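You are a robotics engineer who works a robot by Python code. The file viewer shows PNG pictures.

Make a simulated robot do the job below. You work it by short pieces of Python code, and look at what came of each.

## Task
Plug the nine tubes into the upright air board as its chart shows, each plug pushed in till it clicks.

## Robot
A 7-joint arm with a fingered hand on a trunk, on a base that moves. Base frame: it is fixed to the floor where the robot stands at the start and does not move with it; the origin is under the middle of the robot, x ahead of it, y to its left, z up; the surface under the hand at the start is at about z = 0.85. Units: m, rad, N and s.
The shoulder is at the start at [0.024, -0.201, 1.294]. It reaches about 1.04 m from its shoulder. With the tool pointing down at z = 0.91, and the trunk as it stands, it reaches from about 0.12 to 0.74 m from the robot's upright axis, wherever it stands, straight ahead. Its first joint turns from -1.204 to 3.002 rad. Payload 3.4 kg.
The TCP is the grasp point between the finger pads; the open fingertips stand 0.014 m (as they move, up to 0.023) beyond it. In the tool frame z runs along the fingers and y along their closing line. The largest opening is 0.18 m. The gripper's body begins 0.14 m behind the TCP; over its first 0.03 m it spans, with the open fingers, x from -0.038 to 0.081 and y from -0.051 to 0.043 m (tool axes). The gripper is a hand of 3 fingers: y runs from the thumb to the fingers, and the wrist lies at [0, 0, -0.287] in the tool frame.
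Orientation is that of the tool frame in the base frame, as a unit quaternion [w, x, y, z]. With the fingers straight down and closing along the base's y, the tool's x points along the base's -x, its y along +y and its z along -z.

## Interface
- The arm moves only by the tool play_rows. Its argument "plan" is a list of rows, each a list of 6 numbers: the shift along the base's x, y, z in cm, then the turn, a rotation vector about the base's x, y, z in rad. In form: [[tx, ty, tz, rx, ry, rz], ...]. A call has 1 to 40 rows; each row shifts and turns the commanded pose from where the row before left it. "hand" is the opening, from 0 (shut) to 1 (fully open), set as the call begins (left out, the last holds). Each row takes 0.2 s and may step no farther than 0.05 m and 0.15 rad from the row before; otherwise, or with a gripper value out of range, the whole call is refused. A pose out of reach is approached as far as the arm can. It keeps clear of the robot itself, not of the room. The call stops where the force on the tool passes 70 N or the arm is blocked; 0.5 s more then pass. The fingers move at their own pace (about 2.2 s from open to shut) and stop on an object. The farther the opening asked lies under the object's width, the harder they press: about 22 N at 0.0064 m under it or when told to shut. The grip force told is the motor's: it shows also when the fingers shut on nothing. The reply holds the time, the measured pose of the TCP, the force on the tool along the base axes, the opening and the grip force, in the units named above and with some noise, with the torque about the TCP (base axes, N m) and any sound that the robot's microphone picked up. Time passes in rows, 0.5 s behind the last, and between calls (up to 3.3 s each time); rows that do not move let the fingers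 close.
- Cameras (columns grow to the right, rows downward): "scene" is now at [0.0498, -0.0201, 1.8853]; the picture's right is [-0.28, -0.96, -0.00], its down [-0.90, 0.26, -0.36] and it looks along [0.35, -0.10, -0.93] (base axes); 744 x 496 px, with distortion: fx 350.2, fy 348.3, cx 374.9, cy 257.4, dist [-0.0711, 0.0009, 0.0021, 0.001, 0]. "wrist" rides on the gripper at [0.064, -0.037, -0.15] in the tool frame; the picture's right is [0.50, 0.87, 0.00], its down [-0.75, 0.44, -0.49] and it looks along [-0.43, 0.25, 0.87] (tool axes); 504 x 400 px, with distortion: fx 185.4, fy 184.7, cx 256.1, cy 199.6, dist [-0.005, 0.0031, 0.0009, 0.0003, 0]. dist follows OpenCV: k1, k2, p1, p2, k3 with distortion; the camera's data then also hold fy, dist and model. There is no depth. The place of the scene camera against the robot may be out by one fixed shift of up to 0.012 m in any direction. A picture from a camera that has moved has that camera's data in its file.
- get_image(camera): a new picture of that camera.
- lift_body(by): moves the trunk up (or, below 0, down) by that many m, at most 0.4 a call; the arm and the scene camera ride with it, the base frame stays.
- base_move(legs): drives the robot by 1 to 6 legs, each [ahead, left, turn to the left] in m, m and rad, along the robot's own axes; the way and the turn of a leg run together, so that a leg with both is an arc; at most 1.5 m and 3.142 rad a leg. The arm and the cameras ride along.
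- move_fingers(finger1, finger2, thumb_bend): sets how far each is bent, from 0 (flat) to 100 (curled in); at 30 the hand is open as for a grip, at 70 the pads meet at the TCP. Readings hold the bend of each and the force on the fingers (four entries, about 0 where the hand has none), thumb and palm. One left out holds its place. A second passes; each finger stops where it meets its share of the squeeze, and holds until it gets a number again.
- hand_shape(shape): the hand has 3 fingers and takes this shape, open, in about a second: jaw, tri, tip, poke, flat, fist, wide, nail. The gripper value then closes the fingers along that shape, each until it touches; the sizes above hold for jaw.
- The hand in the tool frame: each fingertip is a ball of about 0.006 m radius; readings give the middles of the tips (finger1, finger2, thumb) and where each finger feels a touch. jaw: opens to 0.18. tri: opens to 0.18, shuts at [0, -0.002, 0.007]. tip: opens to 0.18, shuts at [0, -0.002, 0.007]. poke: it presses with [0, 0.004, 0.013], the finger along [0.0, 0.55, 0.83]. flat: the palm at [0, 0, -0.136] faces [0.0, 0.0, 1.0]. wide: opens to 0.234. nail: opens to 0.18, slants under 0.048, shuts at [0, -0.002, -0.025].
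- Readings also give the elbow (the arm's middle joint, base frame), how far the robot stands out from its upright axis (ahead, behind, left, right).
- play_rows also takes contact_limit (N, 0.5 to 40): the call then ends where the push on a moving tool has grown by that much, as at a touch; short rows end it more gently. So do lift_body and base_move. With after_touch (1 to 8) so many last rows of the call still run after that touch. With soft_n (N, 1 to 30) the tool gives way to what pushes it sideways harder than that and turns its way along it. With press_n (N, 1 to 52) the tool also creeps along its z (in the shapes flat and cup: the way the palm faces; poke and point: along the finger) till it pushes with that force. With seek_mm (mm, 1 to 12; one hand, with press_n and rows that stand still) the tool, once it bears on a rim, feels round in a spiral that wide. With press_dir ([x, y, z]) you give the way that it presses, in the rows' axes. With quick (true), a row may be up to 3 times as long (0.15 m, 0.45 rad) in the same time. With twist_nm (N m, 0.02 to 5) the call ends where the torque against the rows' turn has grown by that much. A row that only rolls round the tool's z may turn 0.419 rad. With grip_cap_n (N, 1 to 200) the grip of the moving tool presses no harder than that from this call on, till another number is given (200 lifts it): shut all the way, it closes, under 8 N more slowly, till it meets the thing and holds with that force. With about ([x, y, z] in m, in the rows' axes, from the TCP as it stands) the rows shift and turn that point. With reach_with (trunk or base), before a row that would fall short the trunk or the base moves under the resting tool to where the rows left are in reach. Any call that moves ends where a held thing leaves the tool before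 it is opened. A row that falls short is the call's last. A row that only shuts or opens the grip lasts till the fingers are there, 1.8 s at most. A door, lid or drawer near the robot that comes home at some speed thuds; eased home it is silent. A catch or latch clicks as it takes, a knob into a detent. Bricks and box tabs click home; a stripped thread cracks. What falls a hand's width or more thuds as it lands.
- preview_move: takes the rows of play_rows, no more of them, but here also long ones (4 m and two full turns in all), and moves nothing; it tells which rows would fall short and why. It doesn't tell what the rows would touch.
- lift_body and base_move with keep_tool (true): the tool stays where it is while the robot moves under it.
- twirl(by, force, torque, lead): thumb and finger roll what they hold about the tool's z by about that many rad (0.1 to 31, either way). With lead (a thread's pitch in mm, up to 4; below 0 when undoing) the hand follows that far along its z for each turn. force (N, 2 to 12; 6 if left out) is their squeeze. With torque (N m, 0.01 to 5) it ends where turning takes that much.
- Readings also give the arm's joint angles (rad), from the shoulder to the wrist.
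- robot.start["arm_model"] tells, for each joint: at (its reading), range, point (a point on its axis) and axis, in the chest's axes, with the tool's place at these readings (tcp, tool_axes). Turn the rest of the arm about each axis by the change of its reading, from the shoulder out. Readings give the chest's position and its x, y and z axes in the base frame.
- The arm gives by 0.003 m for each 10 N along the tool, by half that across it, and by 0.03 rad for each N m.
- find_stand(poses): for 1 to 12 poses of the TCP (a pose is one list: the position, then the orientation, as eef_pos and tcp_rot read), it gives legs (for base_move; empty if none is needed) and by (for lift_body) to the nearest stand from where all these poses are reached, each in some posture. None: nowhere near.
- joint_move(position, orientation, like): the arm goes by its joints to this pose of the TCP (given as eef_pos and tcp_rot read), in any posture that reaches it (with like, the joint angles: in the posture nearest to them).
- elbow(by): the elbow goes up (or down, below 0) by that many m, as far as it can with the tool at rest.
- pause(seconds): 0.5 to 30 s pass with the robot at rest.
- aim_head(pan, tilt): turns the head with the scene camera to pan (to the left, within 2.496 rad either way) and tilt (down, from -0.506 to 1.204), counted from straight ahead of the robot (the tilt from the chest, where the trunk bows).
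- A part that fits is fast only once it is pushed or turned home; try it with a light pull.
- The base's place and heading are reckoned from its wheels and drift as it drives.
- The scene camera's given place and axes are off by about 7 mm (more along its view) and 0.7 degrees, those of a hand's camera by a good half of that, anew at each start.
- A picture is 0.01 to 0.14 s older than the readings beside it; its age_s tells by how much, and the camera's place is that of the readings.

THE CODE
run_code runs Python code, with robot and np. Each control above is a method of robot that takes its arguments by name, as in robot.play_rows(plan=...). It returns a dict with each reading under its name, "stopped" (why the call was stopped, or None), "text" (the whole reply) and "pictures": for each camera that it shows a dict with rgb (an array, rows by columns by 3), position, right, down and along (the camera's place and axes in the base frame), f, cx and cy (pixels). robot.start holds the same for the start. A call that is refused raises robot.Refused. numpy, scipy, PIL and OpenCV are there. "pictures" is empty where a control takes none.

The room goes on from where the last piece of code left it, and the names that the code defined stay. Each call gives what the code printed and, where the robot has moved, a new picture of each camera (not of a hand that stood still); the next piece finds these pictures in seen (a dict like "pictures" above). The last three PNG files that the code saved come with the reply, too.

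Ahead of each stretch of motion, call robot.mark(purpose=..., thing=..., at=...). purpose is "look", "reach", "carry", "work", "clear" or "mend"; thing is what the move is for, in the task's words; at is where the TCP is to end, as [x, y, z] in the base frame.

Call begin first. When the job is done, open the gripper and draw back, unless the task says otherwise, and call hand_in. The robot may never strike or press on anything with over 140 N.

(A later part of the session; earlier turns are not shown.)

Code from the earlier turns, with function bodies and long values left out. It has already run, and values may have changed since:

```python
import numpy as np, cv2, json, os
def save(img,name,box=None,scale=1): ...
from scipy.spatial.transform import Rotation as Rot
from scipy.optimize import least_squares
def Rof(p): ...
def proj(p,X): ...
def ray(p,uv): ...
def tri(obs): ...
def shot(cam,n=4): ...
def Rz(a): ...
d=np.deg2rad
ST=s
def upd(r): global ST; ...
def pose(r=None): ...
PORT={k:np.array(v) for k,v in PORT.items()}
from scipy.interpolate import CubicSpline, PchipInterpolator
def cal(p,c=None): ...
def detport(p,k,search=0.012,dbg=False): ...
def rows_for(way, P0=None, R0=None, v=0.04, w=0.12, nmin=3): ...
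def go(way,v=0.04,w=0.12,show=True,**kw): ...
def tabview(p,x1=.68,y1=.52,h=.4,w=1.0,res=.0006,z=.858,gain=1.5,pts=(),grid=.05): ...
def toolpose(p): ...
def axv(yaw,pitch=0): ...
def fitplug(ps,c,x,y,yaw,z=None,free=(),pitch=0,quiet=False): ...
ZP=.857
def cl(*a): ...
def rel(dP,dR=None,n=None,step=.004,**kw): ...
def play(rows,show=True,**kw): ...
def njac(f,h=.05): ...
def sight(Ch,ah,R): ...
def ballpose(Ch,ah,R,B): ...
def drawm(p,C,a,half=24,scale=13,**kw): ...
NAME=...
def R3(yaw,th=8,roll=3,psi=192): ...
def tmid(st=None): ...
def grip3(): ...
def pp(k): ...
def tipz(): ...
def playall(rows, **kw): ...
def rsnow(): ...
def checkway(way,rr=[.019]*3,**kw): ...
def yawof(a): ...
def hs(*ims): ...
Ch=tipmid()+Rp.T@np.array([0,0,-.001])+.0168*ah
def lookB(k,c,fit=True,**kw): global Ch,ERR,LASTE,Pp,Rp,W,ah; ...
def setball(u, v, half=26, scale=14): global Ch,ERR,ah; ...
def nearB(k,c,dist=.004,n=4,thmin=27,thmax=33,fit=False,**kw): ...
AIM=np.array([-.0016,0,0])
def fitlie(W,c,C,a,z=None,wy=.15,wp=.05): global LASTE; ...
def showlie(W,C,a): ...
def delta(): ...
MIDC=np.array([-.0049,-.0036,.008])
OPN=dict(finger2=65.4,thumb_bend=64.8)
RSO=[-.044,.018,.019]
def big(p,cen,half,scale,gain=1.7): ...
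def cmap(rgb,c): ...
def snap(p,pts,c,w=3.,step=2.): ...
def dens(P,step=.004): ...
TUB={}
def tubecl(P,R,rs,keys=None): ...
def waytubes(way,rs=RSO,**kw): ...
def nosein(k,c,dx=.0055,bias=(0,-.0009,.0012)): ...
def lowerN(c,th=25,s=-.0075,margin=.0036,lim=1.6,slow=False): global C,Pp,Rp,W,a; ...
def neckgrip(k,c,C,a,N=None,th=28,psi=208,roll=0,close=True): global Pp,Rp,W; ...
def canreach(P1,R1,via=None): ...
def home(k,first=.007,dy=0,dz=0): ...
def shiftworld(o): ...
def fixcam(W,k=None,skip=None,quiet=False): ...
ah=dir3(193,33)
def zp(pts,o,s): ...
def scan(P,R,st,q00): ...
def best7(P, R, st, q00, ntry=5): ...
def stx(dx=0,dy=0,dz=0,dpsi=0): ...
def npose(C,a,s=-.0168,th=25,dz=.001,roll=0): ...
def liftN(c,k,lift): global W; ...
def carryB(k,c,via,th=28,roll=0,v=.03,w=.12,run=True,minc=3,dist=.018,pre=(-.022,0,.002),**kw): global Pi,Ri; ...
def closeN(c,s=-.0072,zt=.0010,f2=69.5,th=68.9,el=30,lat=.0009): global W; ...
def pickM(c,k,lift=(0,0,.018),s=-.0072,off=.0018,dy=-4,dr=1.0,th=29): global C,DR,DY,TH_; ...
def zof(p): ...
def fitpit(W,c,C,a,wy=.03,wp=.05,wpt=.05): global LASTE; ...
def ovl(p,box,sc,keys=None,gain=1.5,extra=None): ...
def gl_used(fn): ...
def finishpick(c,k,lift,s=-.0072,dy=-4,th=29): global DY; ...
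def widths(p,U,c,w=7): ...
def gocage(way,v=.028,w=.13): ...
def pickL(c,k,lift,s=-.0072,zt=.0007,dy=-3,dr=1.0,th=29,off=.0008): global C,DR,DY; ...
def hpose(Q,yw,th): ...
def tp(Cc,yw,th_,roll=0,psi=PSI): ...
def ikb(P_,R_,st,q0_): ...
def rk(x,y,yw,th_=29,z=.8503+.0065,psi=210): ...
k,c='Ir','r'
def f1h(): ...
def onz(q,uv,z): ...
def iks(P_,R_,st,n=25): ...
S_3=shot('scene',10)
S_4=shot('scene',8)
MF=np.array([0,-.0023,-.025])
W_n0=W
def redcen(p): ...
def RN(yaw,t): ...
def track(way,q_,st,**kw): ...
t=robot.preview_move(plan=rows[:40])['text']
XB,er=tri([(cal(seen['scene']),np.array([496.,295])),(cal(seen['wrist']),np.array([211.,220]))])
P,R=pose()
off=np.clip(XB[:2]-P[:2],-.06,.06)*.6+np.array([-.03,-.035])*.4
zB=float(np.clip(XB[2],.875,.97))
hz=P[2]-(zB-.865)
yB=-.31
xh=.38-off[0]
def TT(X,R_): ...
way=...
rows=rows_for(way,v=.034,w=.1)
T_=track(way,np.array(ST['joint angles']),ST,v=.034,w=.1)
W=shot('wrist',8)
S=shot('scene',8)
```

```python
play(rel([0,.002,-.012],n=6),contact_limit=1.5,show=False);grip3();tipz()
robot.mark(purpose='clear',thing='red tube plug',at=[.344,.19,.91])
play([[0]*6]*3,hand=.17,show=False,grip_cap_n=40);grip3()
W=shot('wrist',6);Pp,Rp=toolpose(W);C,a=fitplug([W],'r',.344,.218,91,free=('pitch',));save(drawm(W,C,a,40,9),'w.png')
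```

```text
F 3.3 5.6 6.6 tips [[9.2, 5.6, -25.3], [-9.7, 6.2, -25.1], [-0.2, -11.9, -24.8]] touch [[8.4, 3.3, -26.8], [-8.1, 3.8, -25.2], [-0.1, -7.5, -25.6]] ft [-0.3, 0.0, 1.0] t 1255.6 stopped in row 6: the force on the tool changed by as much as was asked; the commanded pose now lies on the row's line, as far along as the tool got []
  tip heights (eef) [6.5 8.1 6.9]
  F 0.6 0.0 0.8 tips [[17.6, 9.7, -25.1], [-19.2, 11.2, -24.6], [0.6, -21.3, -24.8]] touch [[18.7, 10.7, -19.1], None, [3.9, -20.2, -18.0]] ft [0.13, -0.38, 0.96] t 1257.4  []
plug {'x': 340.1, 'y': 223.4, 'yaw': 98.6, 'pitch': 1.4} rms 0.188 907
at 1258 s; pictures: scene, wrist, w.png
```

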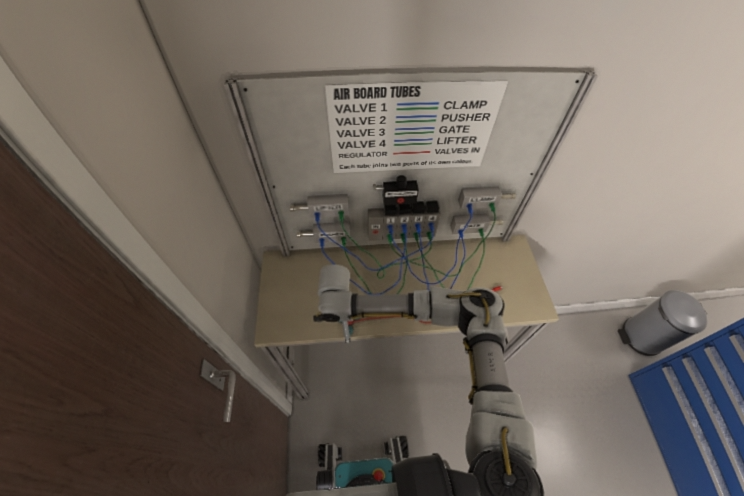

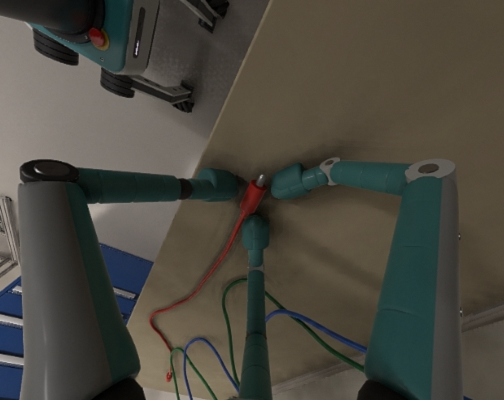

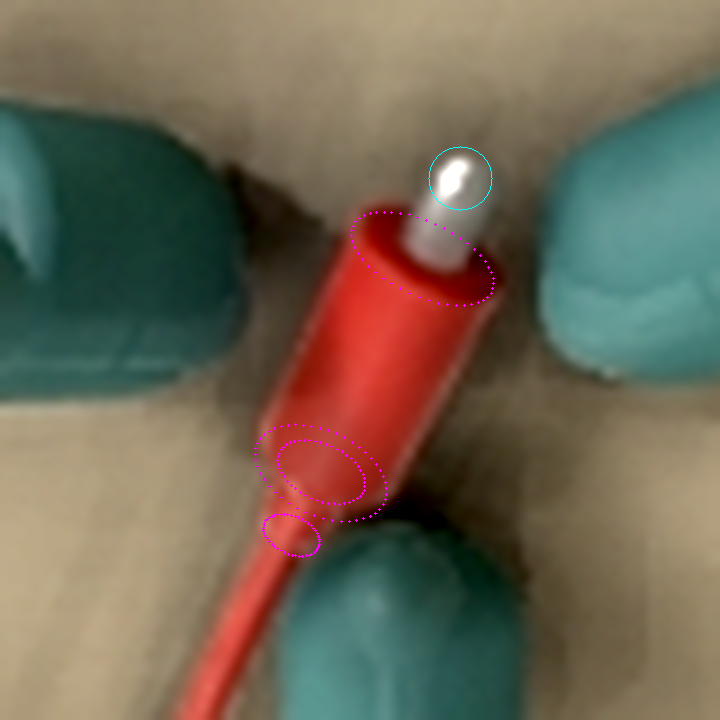

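```python
S=shot('scene',10)
for nm_,p_ in (('S',S),('S3',S_3),('S4',S_4)):
    q=cal(p_);print(nm_,q['position'].round(3),[(j,((t[1]-PORT[j])*1e3).round(1)[1:].tolist()) for j in PORT for t in [detport(q,j,.016)] if t is not None])
shiftworld((0,.0062,0))
save(ovl(S_4,(250,200,730,480),3,gain=1.4),'w.png');save(ovl(S_3,(300,190,520,320),6,gain=1.4),'s.png')
```

```text
S [-0.111  0.192  1.904] [('Lb', [4.8, -0.4]), ('Lg', [5.6, -0.6]), ('Pb', [5.2, -0.9]), ('Cb', [6.8, 1.4]), ('Rr', [6.4, 1.9]), ('Ir', [6.0, 2.5]), ('1b', [6.2, -0.1]), ('2b', [5.7, -0.9]), ('4b', [6.8, -1.4])]
S3 [-0.112  0.193  1.904] [('Lb', [4.8, -0.1]), ('Lg', [5.7, -1.9]), ('Pb', [5.3, -0.4]), ('Pg', [5.7, -2.2]), ('Cg', [6.0, -1.4]), ('Rr', [6.6, 1.9]), ('Ir', [6.3, 1.7]), ('1b', [5.7, -1.0]), ('1g', [2.8, -17.7]), ('2b', [2.6, -18.0]), ('4b', [6.7, 0.1])]
S4 [0.356 0.193 1.437] [('Lb', [-1.4, 4.1]), ('Lg', [0.4, 3.9]), ('Cb', [10.4, 5.7]), ('Cg', [13.1, 5.6]), ('Gb', [10.3, 8.3]), ('Gg', [12.6, 8.7]), ('Rr', [4.6, 3.5]), ('Ir', [2.9, 6.6]), ('1b', [3.7, 6.5]), ('2b', [5.2, 6.5]), ('2g', [5.1, 7.1]), ('3b', [6.3, 7.1]), ('3g', [6.2, 7.9]), ('4b', [7.6, 6.9]), ('4g', [7.2, 7.9])]
at 1258 s; pictures: w.png, s.png
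```

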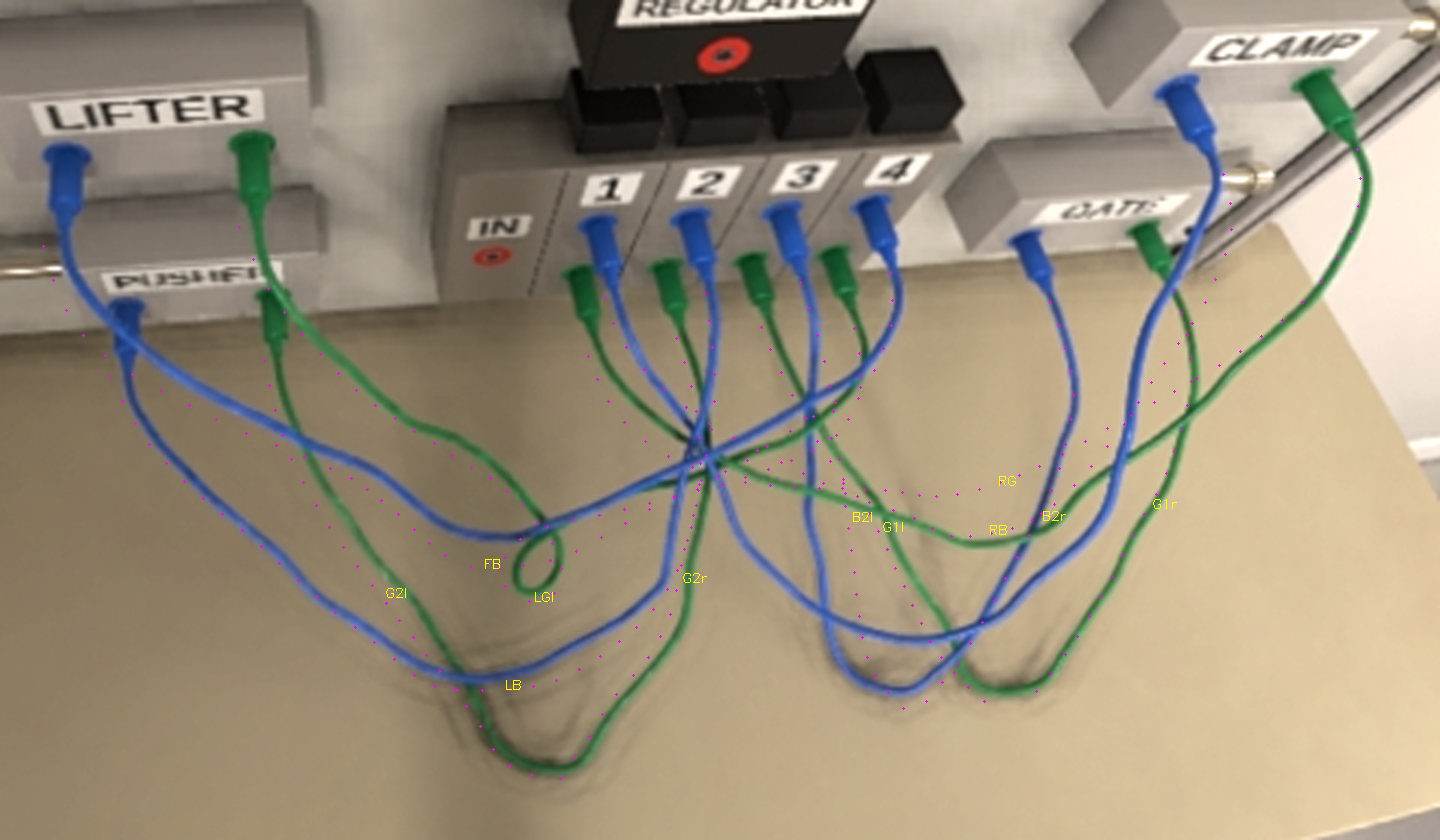

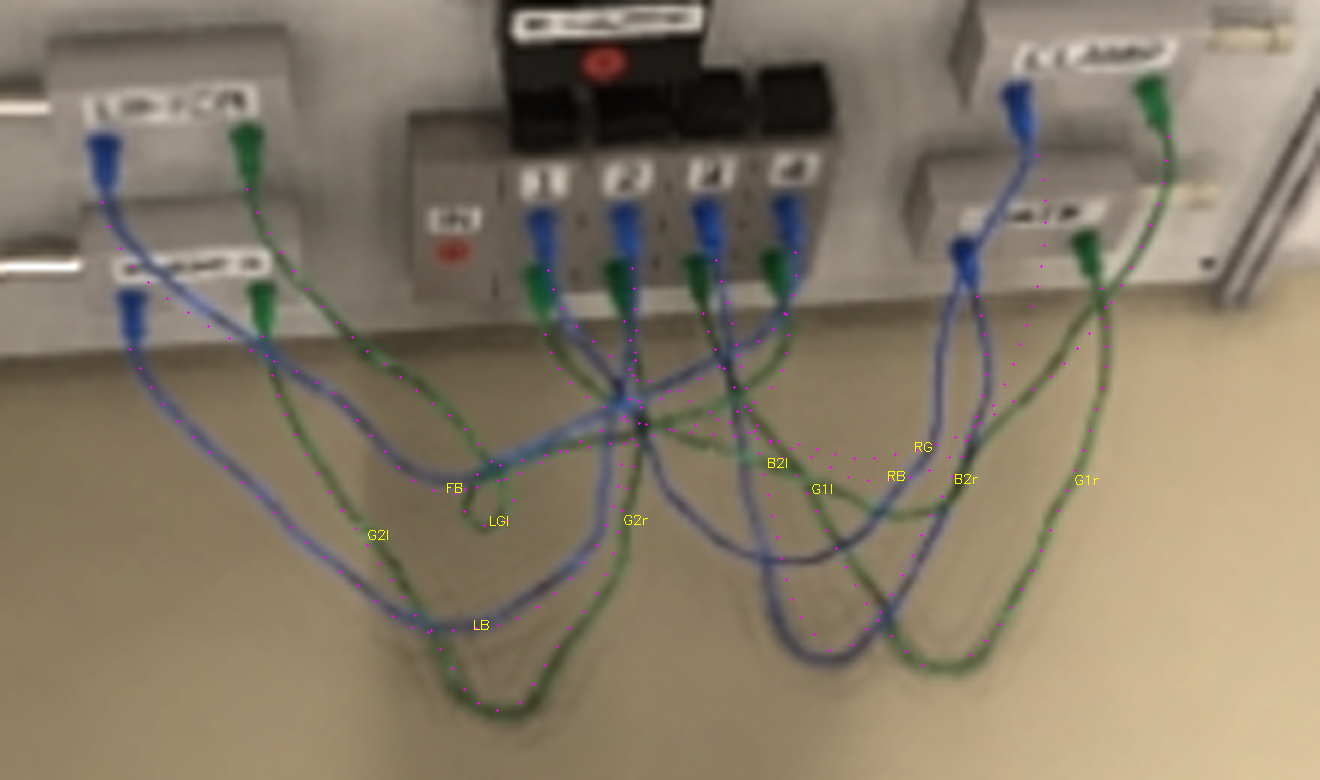

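```python
q4=cal(S_4);ob=[(PORT[j],t[0]) for j in PORT for t in [detport(q4,j,.016)] if t is not None]
X_=np.array([o_[0] for o_ in ob]);U_=np.array([o_[1] for o_ in ob])
def mk4(u):
    p=dict(q4);p['position']=np.array(q4['position'])+u[:3]/1e3;M=Rof(q4)@Rot.from_rotvec(d(u[3:])).as_matrix().T;p['right'],p['down'],p['along']=M;return p
f4=lambda u:np.r_[(proj(mk4(u),X_)-U_).ravel()/.3,u[:3]/10,u[3:]/1.]
o=least_squares(f4,np.zeros(6),loss='soft_l1',jac=njac(f4,.02));q4c=mk4(o.x);print(o.x.round(2),np.sqrt(np.mean((proj(q4c,X_)-U_)**2)))
q3_=cal(S_3)
def curve3b(qa,Ua,qb,Ub,every=4,t0=.25,t1=.8):
    out=[];Ubf=PchipInterpolator(np.arange(len(Ub)),Ub)(np.linspace(0,len(Ub)-1,len(Ub)*6))
    for u in Ua[::every]:
        dv=ray(qa,u);dv=dv/np.linalg.norm(dv);X=qa['position']+np.linspace(t0,t1,900)[:,None]*dv;X=X[(X[:,2]>.85)&(X[:,0]<.57)&(X[:,0]>.35)];V=proj(qb,X)
        D=np.linalg.norm(V[:,None]-Ubf[None],axis=2).min(1);i=np.nanargmin(D);g=X[D<D[i]+.4];out.append(np.r_[X[i]*1e3,D[i],np.ptp(g[:,2])*1e3])
    return np.array(out)
Ua=snap(q4c,zp([(612,285),(640,360),(690,425),(720,490),(750,550),(820,610),(915,638),(990,618),(1060,565),(1110,500),(1132,410),(1145,330),(1190,255),(1216,185)],(250,200),3),'b',w=1.5)
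Ub=snap(q3_,zp([(548,275),(565,320),(610,375),(645,430),(675,500),(730,545),(800,560),(860,535),(910,480),(938,420),(945,330),(975,250),(1015,190),(1030,150)],(300,190),6),'b',w=1.0)
oRB=curve3b(q4c,Ua,q3_,Ub,every=8);print(oRB.round(0))
Ua=snap(q4c,zp([(65,240),(100,310),(190,385),(300,440),(380,478),(440,522),(500,538),(600,505),(700,460),(800,412),(870,360),(900,290)],(250,200),3),'b',w=1.5)
Ub=snap(q3_,zp([(108,205),(150,260),(250,335),(340,405),(400,462),(450,480),(520,455),(620,405),(720,365),(775,325),(797,270)],(300,190),6),'b',w=1.0)
oFB=curve3b(q4c,Ua,q3_,Ub,every=8);print(oFB.round(0))
```

```text
[-5.86  5.88  3.26  0.01 -0.06 -0.12] 0.11176365823403572
[[ 563.   63. 1013.    1.   21.]
 [ 536.   63. 1020.    0.   26.]
 [ 560.   21.  909.    0.   53.]
 [ 524.   23.  944.    0.   41.]
 [ 497.   23.  964.    0.   37.]
 [ 478.   14.  952.    0.   22.]
 [ 459.    7.  942.    0.   61.]
 [ 433.   16.  991.    0.   59.]
 [ 425.  -12.  954.    0.  122.]
 [ 413.  -28.  955.    0.  181.]
 [ 405.  -46.  959.    0.  263.]
 [ 403.  -63.  968.    0.    5.]
 [ 407.  -80.  979.    0.    5.]
 [ 415.  -93.  993.    0.    5.]
 [ 424. -104. 1008.    0.    4.]
 [ 433. -114. 1023.    0.    4.]
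 [ 446. -116. 1040.    0.    5.]
 [ 460. -116. 1058.    0.    5.]
 [ 476. -122. 1067.    0.    4.]
 [ 492. -130. 1074.    0.    4.]
 [ 503. -136. 1088.    0.    5.]
 [ 517. -149. 1095.    0.    4.]
 [ 533. -163. 1102.    0.    4.]]
[[ 550.  288. 1110.    1.   19.]
 [ 529.  280. 1111.    0.   11.]
 [ 519.  271. 1103.    0.   10.]
 [ 509.  259. 1096.    0.    9.]
 [ 500.  246. 1089.    0.    8.]
 [ 494.  233. 1078.    0.   10.]
 [ 491.  218. 1062.    0.   10.]
 [ 488.  203. 1042.    0.   11.]
 [ 485.  186. 1025.    0.   15.]
 [ 480.  169. 1000.    0.   18.]
 [ 473.  152.  976.    0.   15.]
 [ 468.  131.  963.    0.    9.]
 [ 466.  112.  969.    0.    8.]
 [ 470.   91.  976.    0.    9.]
 [ 475.   72.  983.    0.    7.]
 [ 480.   53.  992.    0.    7.]
 [ 485.   34.  999.    0.    8.]
 [ 490.   14. 1002.    0.    7.]
 [ 498.   -7. 1004.    0.    8.]
 [ 505.  -28. 1009.    0.    8.]
 [ 517.  -47. 1012.    0.    6.]
 [ 531.  -58. 1023.    0.    6.]]
at 1258 s; pictures: none, as the robot has not moved
```

```python
TUB['RB']=dens(np.r_[[[.556,.066,1.022],[.53,.058,1.012],[.495,.033,.99],[.455,.007,.966],[.425,-.012,.956]],oRB[9:,:3]/1e3,[[.556,-.177,1.104]]])
TUB['FB']=dens(np.r_[[[.556,.291,1.104]],oFB[2:-1,:3]/1e3,[[.535,-.062,1.018],[.556,-.068,1.022]]])
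def plugway(way,**kw):
    rows=np.array(rows_for(way,**kw));P,R=pose();best={};X0=np.array([Ch+s_*ah for s_ in (-.02,-.01,0,.01,.02)])
    for i,r_ in enumerate(rows):
        for h_ in (.5,.5):
            P=P+r_[:3]/100*h_;R=Rot.from_rotvec(r_[3:]*h_).as_matrix()@R;X=P+X0@R.T
            for k_,T in TUB.items():
                v=round(float(np.linalg.norm(X[:,None]-T[None],axis=2).min()*1e3-8),1)
                if k_ not in best or v<best[k_][0]: best[k_]=(v,i)
    print('  plug to tubes',{k_:v for k_,v in best.items() if v[0]<40})
P,R=pose();CA,aA=C.copy(),a.copy()
play(rel([0,0,.012],n=1)+rel([0,0,.05],n=2),show=False)
upd(robot.move_fingers(finger1=100,**OPN));grip3();tipz()
Pt,Rt=npose(np.array([CA[0],CA[1],ZP])-.006*np.cross([0,0,1],aA),axv(yawof(aA)),s=-.022,th=29,dz=.026)
P,R=pose();ang=np.arctan2((R.T@Rt)[1,0],(R.T@Rt)[0,0]);print(np.rad2deg(ang),ST['joints allow a turn about the tool\'s z of'] if 'joints allow a turn about the tool\'s z of' in ST else '',ST['joint angles'])
```

```text
F 0.0 0.1 0.1 tips [[-18.8, -10.9, -52.3], [-1.4, 2.6, -8.6], [0.1, -5.9, -4.8]] touch [None, None, None] ft [0.27, 0.02, -0.27] t 1260.2  []
  tip heights (eef) [98.  52.9 48.9]
140.3755341421643  [1.314, 0.351, -1.552, 1.817, 1.286, -1.658, 1.447]
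at 1260 s; pictures: scene, wrist
```

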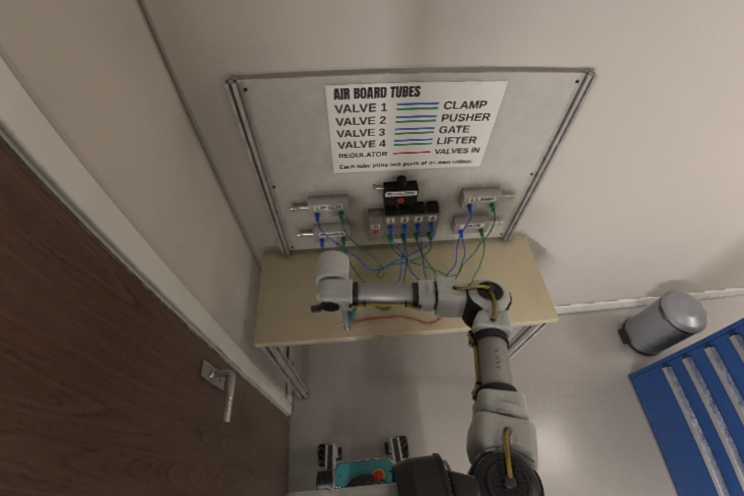

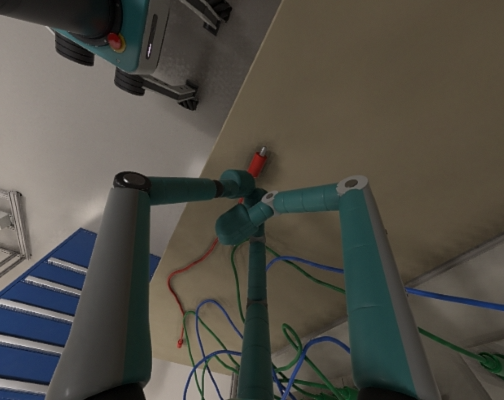

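```python
P,R=pose();ang=d(140.4-360);Rroll=R@Rz(ang);dT=Rot.from_matrix(Rt@Rroll.T).as_rotvec()
Mid0=P+R@MIDC;Mid1=Pt+Rt@MIDC;way=[]
for t_,u_,zz in ((.25,.05,.0),(.5,.25,.0),(.75,.6,.0),(.94,.93,.55),(1,1,1)):
    R_=Rot.from_rotvec(dT*u_).as_matrix()@R@Rz(ang*t_);M_=Mid0+(Mid1-Mid0)*[t_,t_,zz];way.append((M_-R_@MIDC,R_))
ok=checkway(way,RSO,v=.03,w=.135);waytubes(way,v=.03,w=.135)
pk=npose(np.array([CA[0],CA[1],ZP]),axv(yawof(aA)-3),s=-.007,th=29);print(cl(*pk,RSO),tubecl(*pk,RSO))
if ok>5:
    robot.mark(purpose='reach',thing='red tube plug',at=pk[0].round(3).tolist())
    go(way,v=.03,w=.135,show=False);grip3();print(ST['joint angles'],ST['bend'])
    W=shot('wrist',6);Pp,Rp=toolpose(W);C,a=fitplug([W],c,CA[0],CA[1],yawof(aA),quiet=True);C,a=fitlie(W,c,C,a,wy=.03);showlie(W,C,a)
```

```text
way: 31 rows, least clearance t1b 71.9 #72 at row 30 | every row is in reach
  tubes {}
t1g 88.2 #72 {'G2r': (50.3, 13), 'G1l': (141.9, 72), 'G2l': (51.9, 13), 'G1r': (259.5, 72), 'B2r': (185.5, 72), 'B2l': (128.3, 72), 'LGl': (21.1, 72), 'RG': (78.1, 72), 'RB': (77.6, 72), 'LB': (49.2, 55), 'FB': (30.4, 72)}
  F 0.0 0.0 0.0 tips [[-38.1, -22.7, -69.6], [-16.6, 9.0, 7.5], [-0.4, -19.7, 6.8]] touch [None, None, None] ft [0.5, -0.6, -0.2] t 1266.9  []
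[1.286, 0.726, -1.546, 1.888, 1.593, -1.049, -2.681] [100.0, 65.0, 64.0]
lying [342.9 222.3  96.4] n 72 rms 0.28
at 1267 s; pictures: scene, wrist, w.png
```

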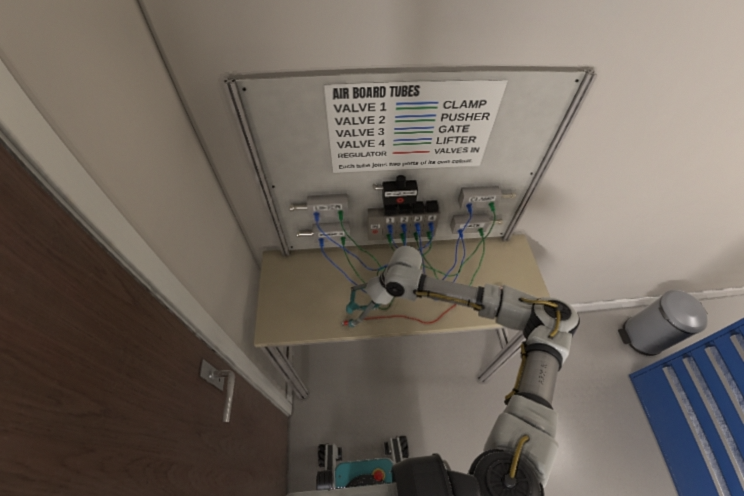

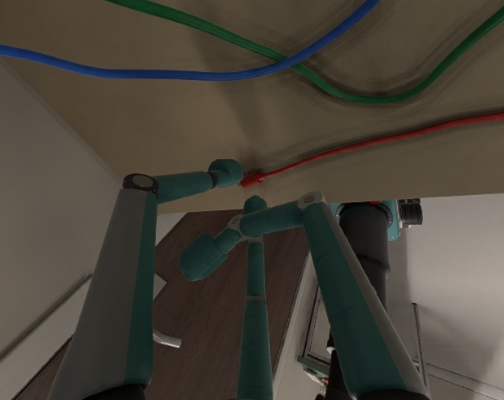

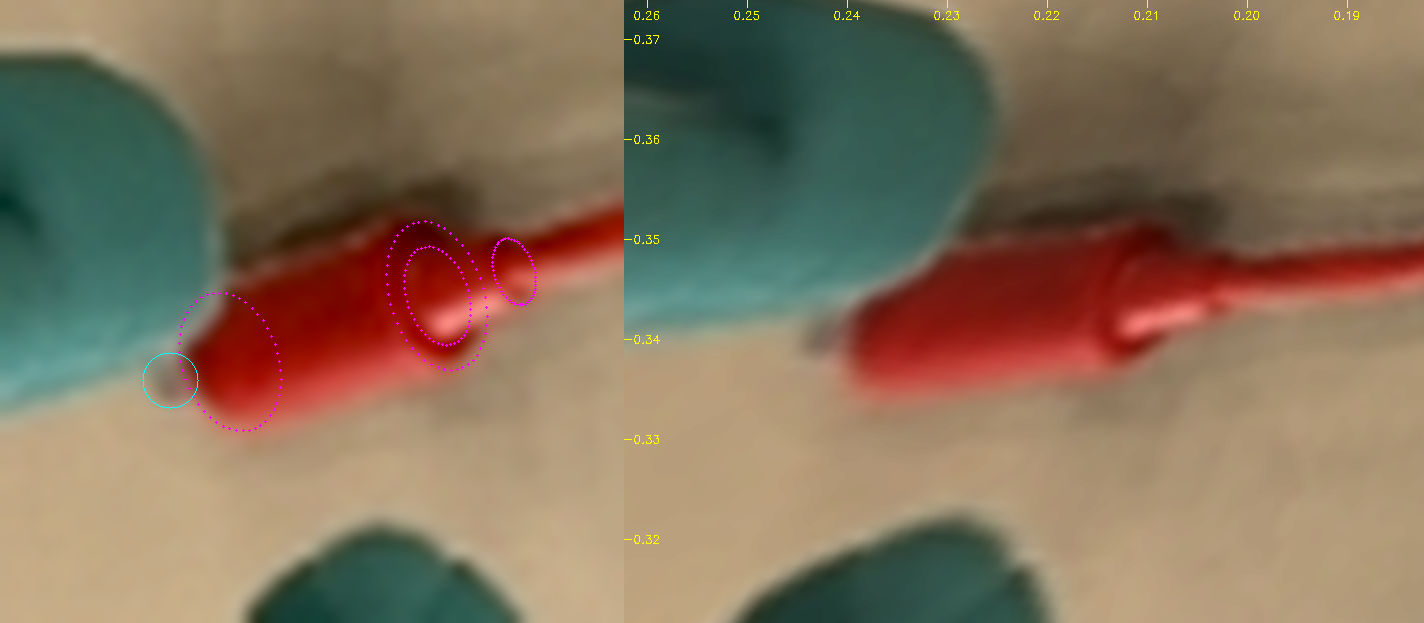

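```python
ok=pickL(c,k,lift=(-.001,.006,.016),zt=.0004);print(ok)
```

```text
move [ -8.   10.1 -22.6] [-0.4  1.1 -4.8] t1g 87.9 #72
  F 0.0 0.0 1.9 tips [[-38.1, -22.7, -69.6], [-15.8, 7.6, 8.0], [0.7, -19.8, 8.2]] touch [None, None, [3.5, -22.8, 15.1]] ft [-0.3, -0.8, 0.9] t 1270.4 stopped in row 9: the force on the tool changed by as much as was asked; the commanded pose now lies on the row's line, as far along as the tool got []
  tip heights (eef) [91.8  7.9  6.2]
  touch z corr 1.7
lying [342.5 222.1  96.5] n 70 rms 0.35
  tips rel plug [[-2.2, 14.8, 2.6], [-5.5, -17.0, 0.9]] closed mid [-6.9, 0.1, 0.2]
  shift [-0.8 -0.4  0.4]
  F 0.0 12.0 8.8 tips [[-38.1, -22.7, -69.6], [-9.8, 7.6, 8.0], [0.3, -10.1, 6.7]] touch [None, [-7.6, 6.0, 9.8], [-0.9, -6.6, 6.4]] ft [0.25, 0.69, 2.17] t 1272.5  []
  tip heights (eef) [95.   8.4  8.8]
[100.0, 67.0, 68.0]
inhand az 206.5 el 33.2 pinch at [-6.3  1.   0.4] ball [-23.2 -10.9  22.7] n 38 rms 0.20
  contact offset: forward -0.3 down 1.1 | tips apart 20.4 touches apart 14.7
  F 0.1 8.8 8.5 tips [[-38.1, -22.7, -69.6], [-8.2, 7.2, 7.7], [0.3, -10.1, 6.7]] touch [None, [-7.0, 5.8, 7.4], [-1.2, -6.3, 8.1]] ft [0.0, 0.6, -0.6] t 1273.8  []
inhand az 201.9 el 33.1 pinch at [-5.1  1.5  0.5] ball [-22.7  -9.3  21.8] n 40 rms 0.24
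  contact offset: forward 0.0 down 0.6 | tips apart 19.3 touches apart 13.4
True
at 1274 s; pictures: scene, wrist, w.png
```

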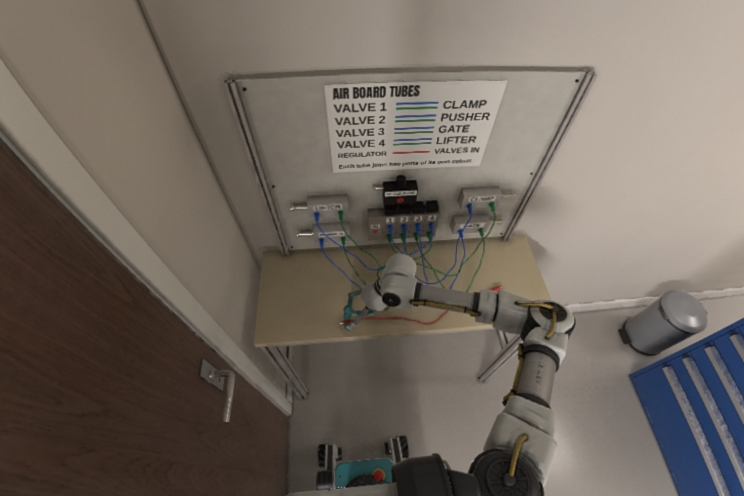

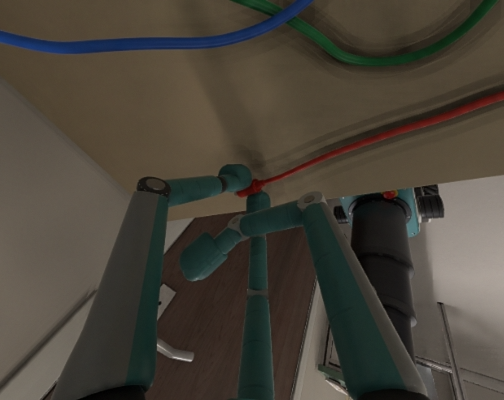

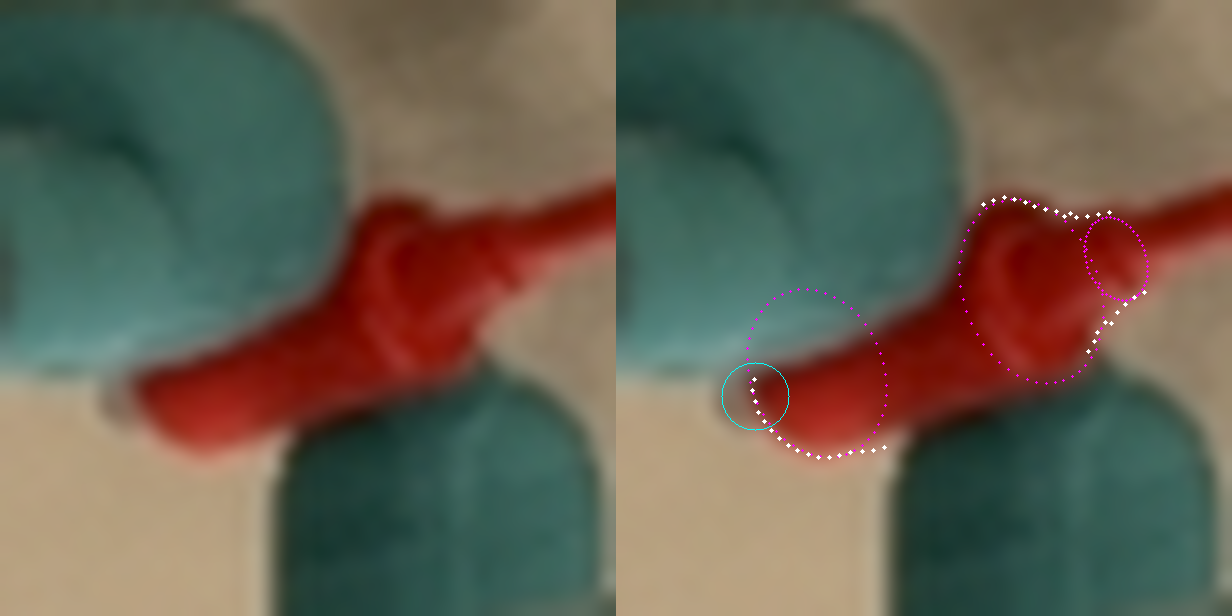

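```python
psi_=yawof(ah)%360;Ri=R3(0,30,-8,psi_);sv=sight(Ch,ah,Ri);Pi=ballpose(Ch,ah,Ri,PORT[k]-.012*sv+[-.004,-.002,-.002]);print(pose()[0],Pi)
way=[(np.array([.338,.24,.925]),R3(88,31,0,psi_)),(np.array([.355,.205,1.0]),R3(68,35,0,psi_)),(np.array([.405,.15,1.045]),R3(42,36,0,psi_)),(np.array([.465,.118,1.055]),R3(20,34,-4,psi_)),(np.array([.512,.112,1.042]),R3(6,32,-7,psi_)),(Pi,Ri)]
ok=checkway(way,rsnow(),v=.026,w=.12);waytubes(way,rsnow(),v=.026,w=.12);plugway(way,v=.026,w=.12)
print('at hole',cl(ballpose(Ch,ah,Ri,PORT[k]),Ri,rsnow()),'7 in',cl(ballpose(Ch,ah,Ri,PORT[k]+[.007,0,0]),Ri,rsnow()))
S=shot('scene',6);save(tabview(cal(S),x1=.64,y1=.45,h=.40,w=.95,res=.0007,z=.854),'s.png')
```

```text
[0.3402 0.2114 0.8767] [0.5453 0.1098 1.0111]
  way: 19 rows, least clearance t1b 9.0 #47 at row 18 | every row is in reach
  tubes {'LGl': (22.0, 34, 17), 'RB': (17.7, 47, 18)}
  plug to tubes {'LGl': (31.0, 13), 'RB': (36.4, 17)}
at hole t1b 10.6 #48 7 in valves 7.7 #21
at 1274 s; pictures: scene, wrist, s.png
```

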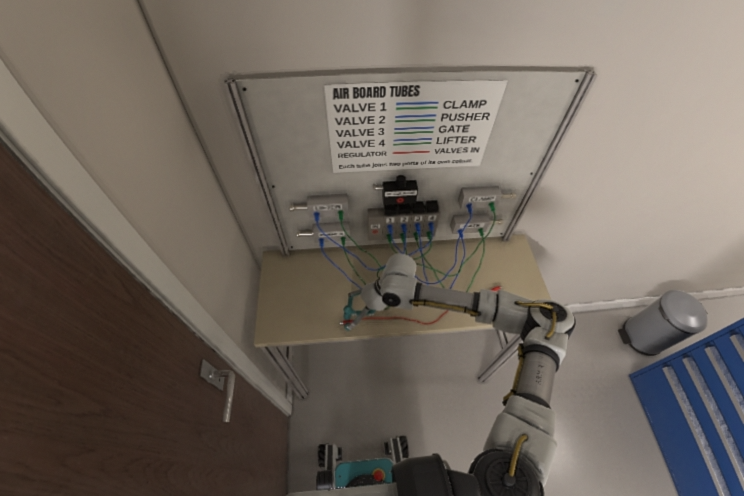

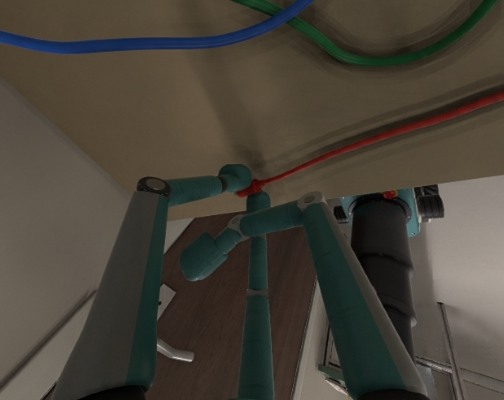

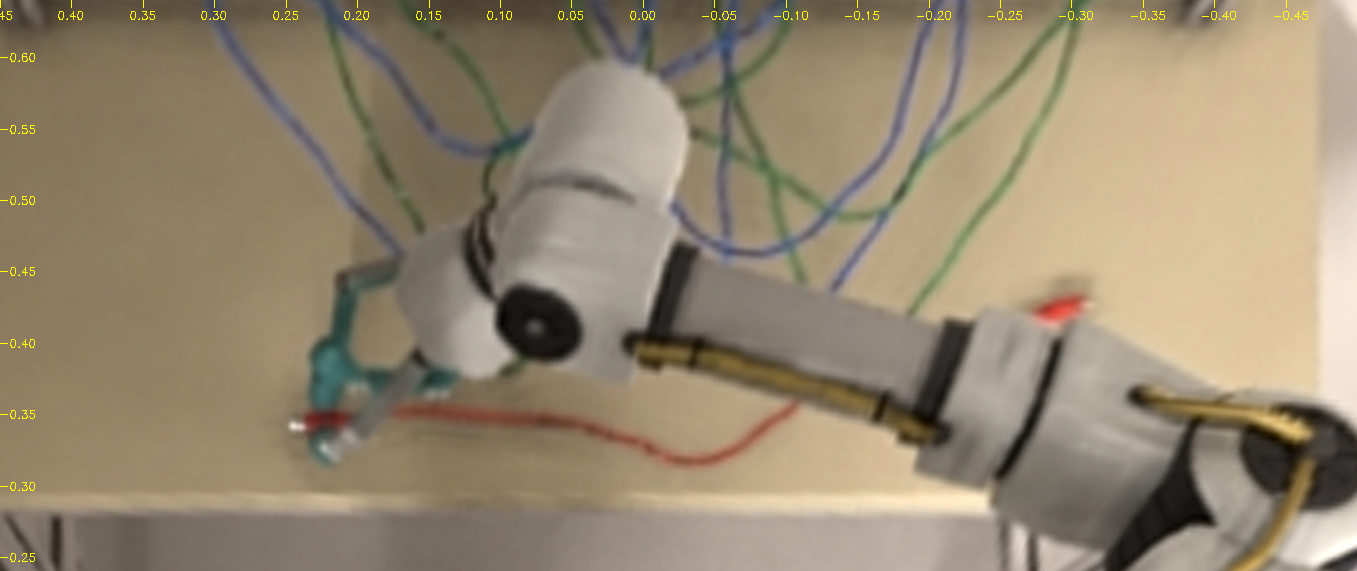

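```python
robot.mark(purpose='carry',thing='plug to port '+NAME[k],at=Pi.round(3).tolist())
playall(rows_for(way,v=.026,w=.12));grip3();print(ST['joint angles'])
if tmid() is not None: lookB(k,c,s0=-5.5,ss=.4,wel=.08,waz=.05);delta()
```

```text
F 0.1 8.6 8.5 tips [[-38.1, -22.7, -69.6], [-8.2, 7.2, 7.7], [0.3, -10.1, 6.7]] touch [None, [-5.8, 5.4, 7.8], [-0.6, -6.8, 7.6]] ft [-0.1, -0.2, -0.2] t 1278.1  []
[1.396, 0.511, -1.501, 1.733, 0.867, -1.517, -0.761]
portfit n 28 r 9.31 rms 0.33
fixcam ['Pg', '2b', '2g', '3b', '3g', '4b', 'Ir'] [-1.13  3.13  1.56  0.11 -0.05  0.09] res px 0.14
inhand az 197.2 el 32.9 pinch at [-5.1  1.2  0.3] ball [-22.7  -8.   21.5] n 21 rms 0.18
ball-port [-14.6  -0.8   5.5] plug yaw 3.4 pitch -3.7
  contact offset: forward -0.5 down 0.9 | tips apart 19.3 touches apart 13.3
at 1278 s; pictures: scene, wrist, w.png
```

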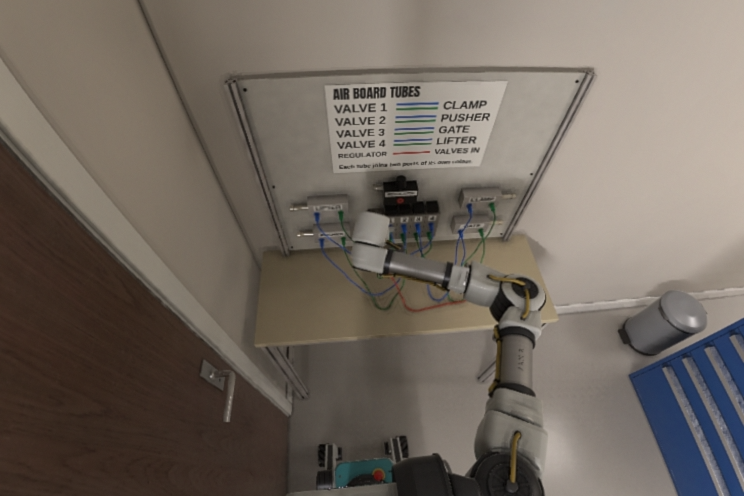

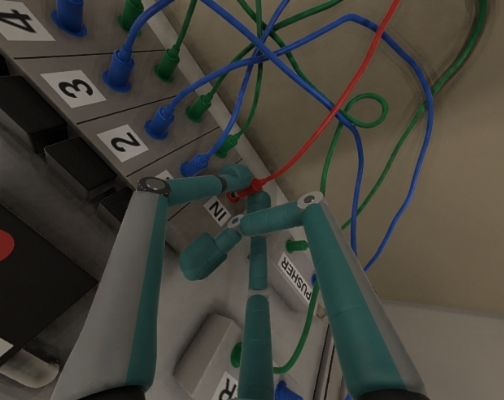

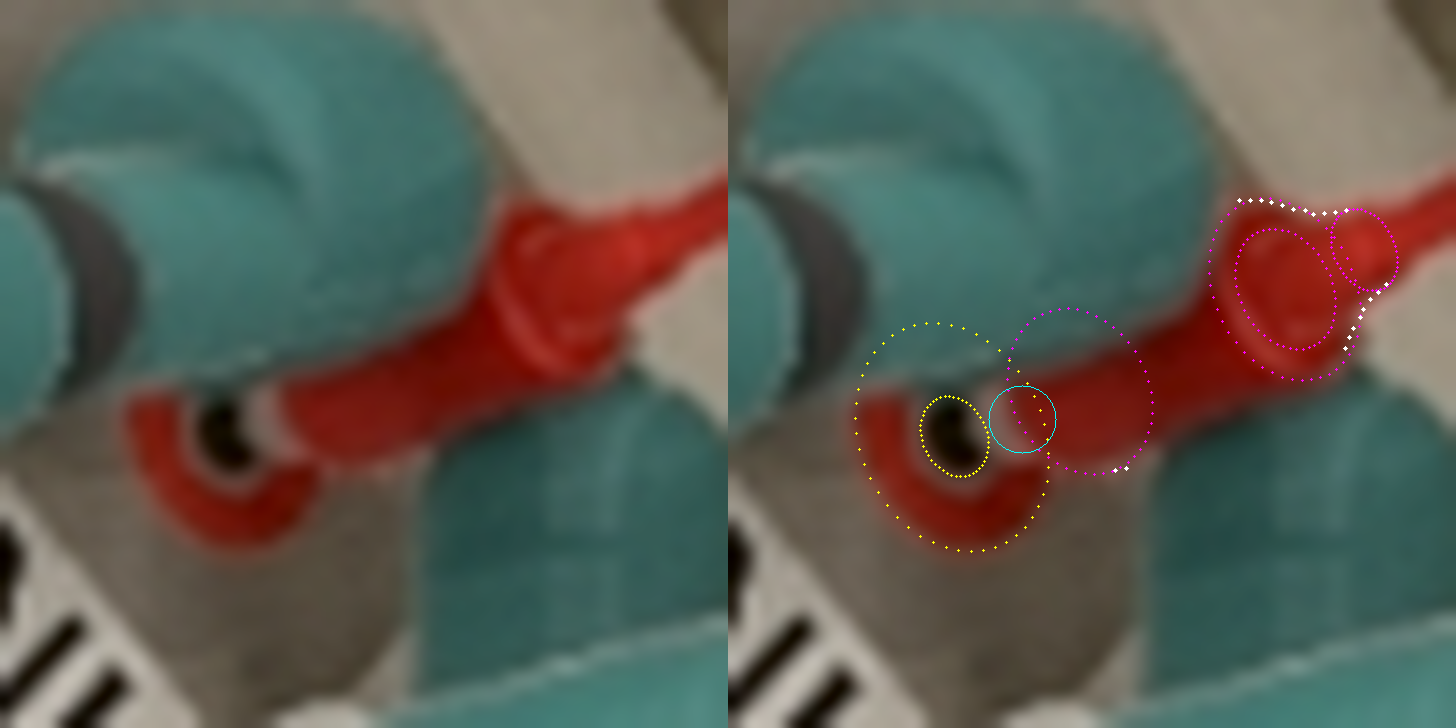

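```python
q=cal(W);c0=proj(q,Pp+Rp@(Ch+.008*ah));x0,y0=int(c0[0]-26),int(c0[1]-26);W2=shot('wrist',12)
im=cv2.resize(np.clip(W2['rgb'][y0+20:y0+42,x0+8:x0+32].astype(float)*3,0,255).astype(np.uint8),None,fx=28,fy=28,interpolation=cv2.INTER_CUBIC)
im2=im.copy()
for (u,v),col in (((294,420),(0,255,255)),((280,423),(255,255,0))): cv2.circle(im2,(int((u-8*14)*2),int((v-20*14)*2)),66,col,1)
save(hs(im,im2),'w.png')
```

```text
at 1278 s; pictures: w.png
```

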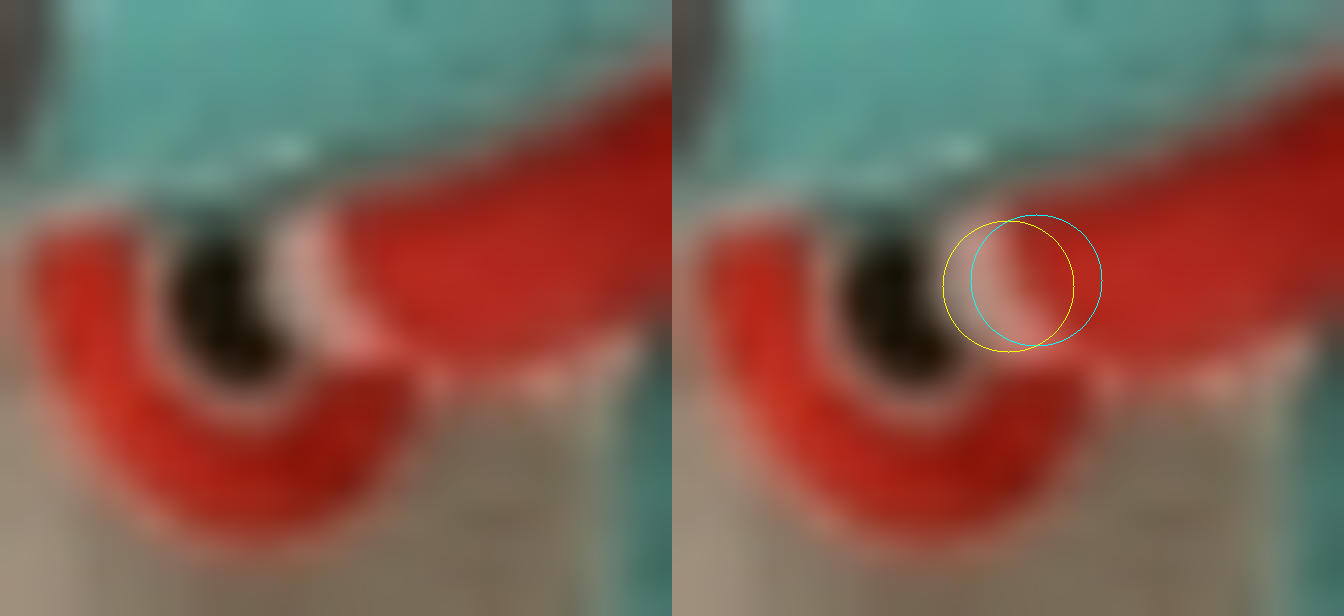

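```python
setball(278,421);nearB(k,c,thmin=27,thmax=33,n=4);pp(k);delta()
```

```text
setball: shift [-0.6 -1.1 -0.2] ball-port [-13.8  -1.5   6.3] yaw 1.9 pitch -2.0
move [ 8.9  1.8 -5. ] tilt 31.6 clear 5 mm in p1b 10.3 #50
  F 0.1 8.7 8.4 tips [[-38.1, -22.7, -69.6], [-6.8, 7.7, 8.0], [0.3, -10.1, 6.7]] touch [None, [-5.9, 5.3, 8.5], [-1.1, -7.4, 6.9]] ft [0.2, -0.6, -0.6] t 1279.3  []
portfit n 26 r 9.31 rms 0.10
fixcam ['Pg', '2b', '2g', '3b', '3g', 'Ir'] [-0.4   2.11  0.4   0.04 -0.02  0.1 ] res px 0.17
ball-port [-5.1 -0.3  2.2] plug yaw 0.2 pitch -0.0
  port - pinch [30.3 -0.7 -2.5] tilt 31.5
  contact offset: forward 0.3 down 0.2 | tips apart 19.2 touches apart 13.7
at 1279 s; pictures: scene, wrist, w.png
```

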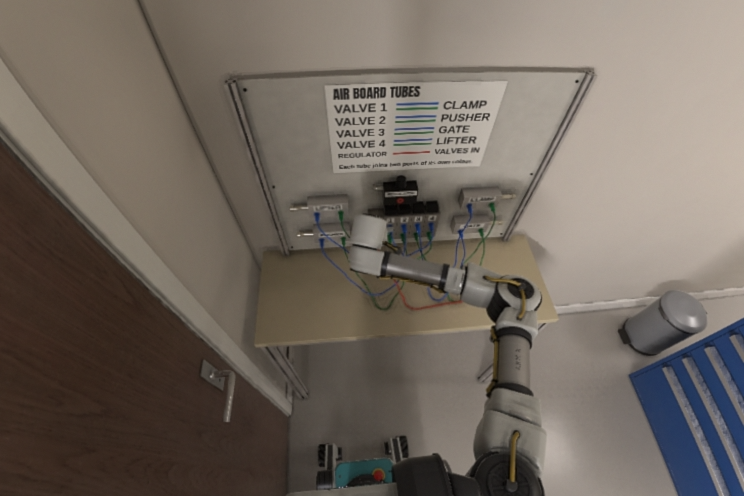

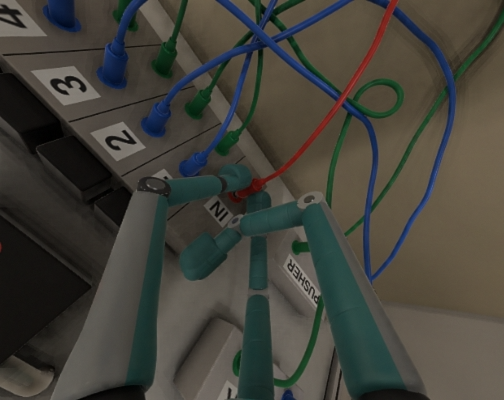

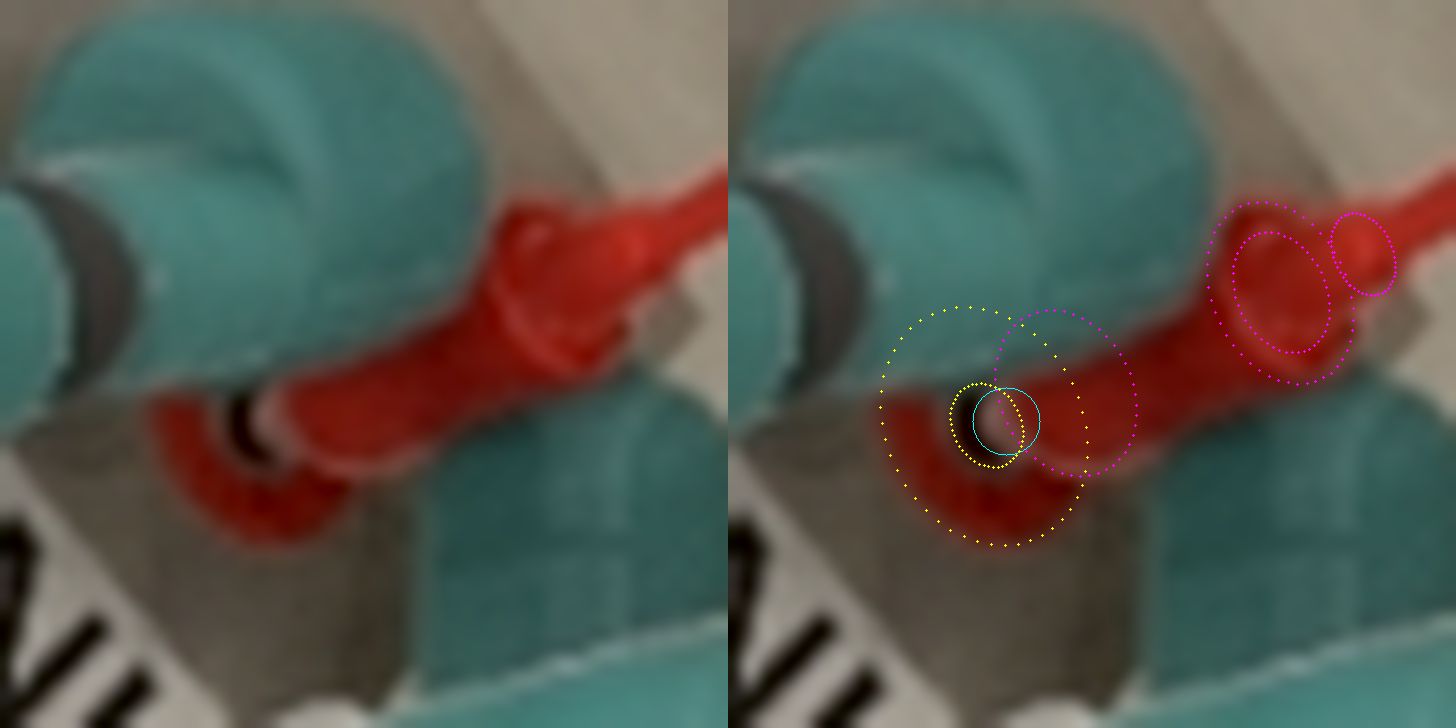

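```python
setball(283,421);print(AIM);v=nosein(k,c,dx=.0055,bias=(0,-.0003,.0009))
```

```text
setball: shift [0.2 0.3 0. ] ball-port [-5.3 -0.1  2. ] yaw 0.7 pitch -0.5
[-0.0016  0.      0.    ]
  nose in [ 3.7  0.1 -2. ]
  F 0.0 8.9 9.4 tips [[-38.1, -22.7, -69.6], [-5.6, 9.0, 7.4], [0.3, -10.1, 6.7]] touch [None, [-5.1, 5.4, 7.9], [-1.3, -7.1, 6.6]] ft [-3.22, -0.84, -0.14] t 1281.0  []
  contact offset: forward 0.6 down -0.2 | tips apart 20.0 touches apart 13.1
in port: dep 0.1 yaw 5.4 pitch -0.6 n 22 tips rel [[-3.0, 11.0, -2.0], [-4.6, -8.5, 2.2]] pinch [-3.2, 1.1, 0.3]
  port - pinch [22.6  1.  -0.5] tilt 31.5
at 1281 s; pictures: scene, wrist, w.png
```

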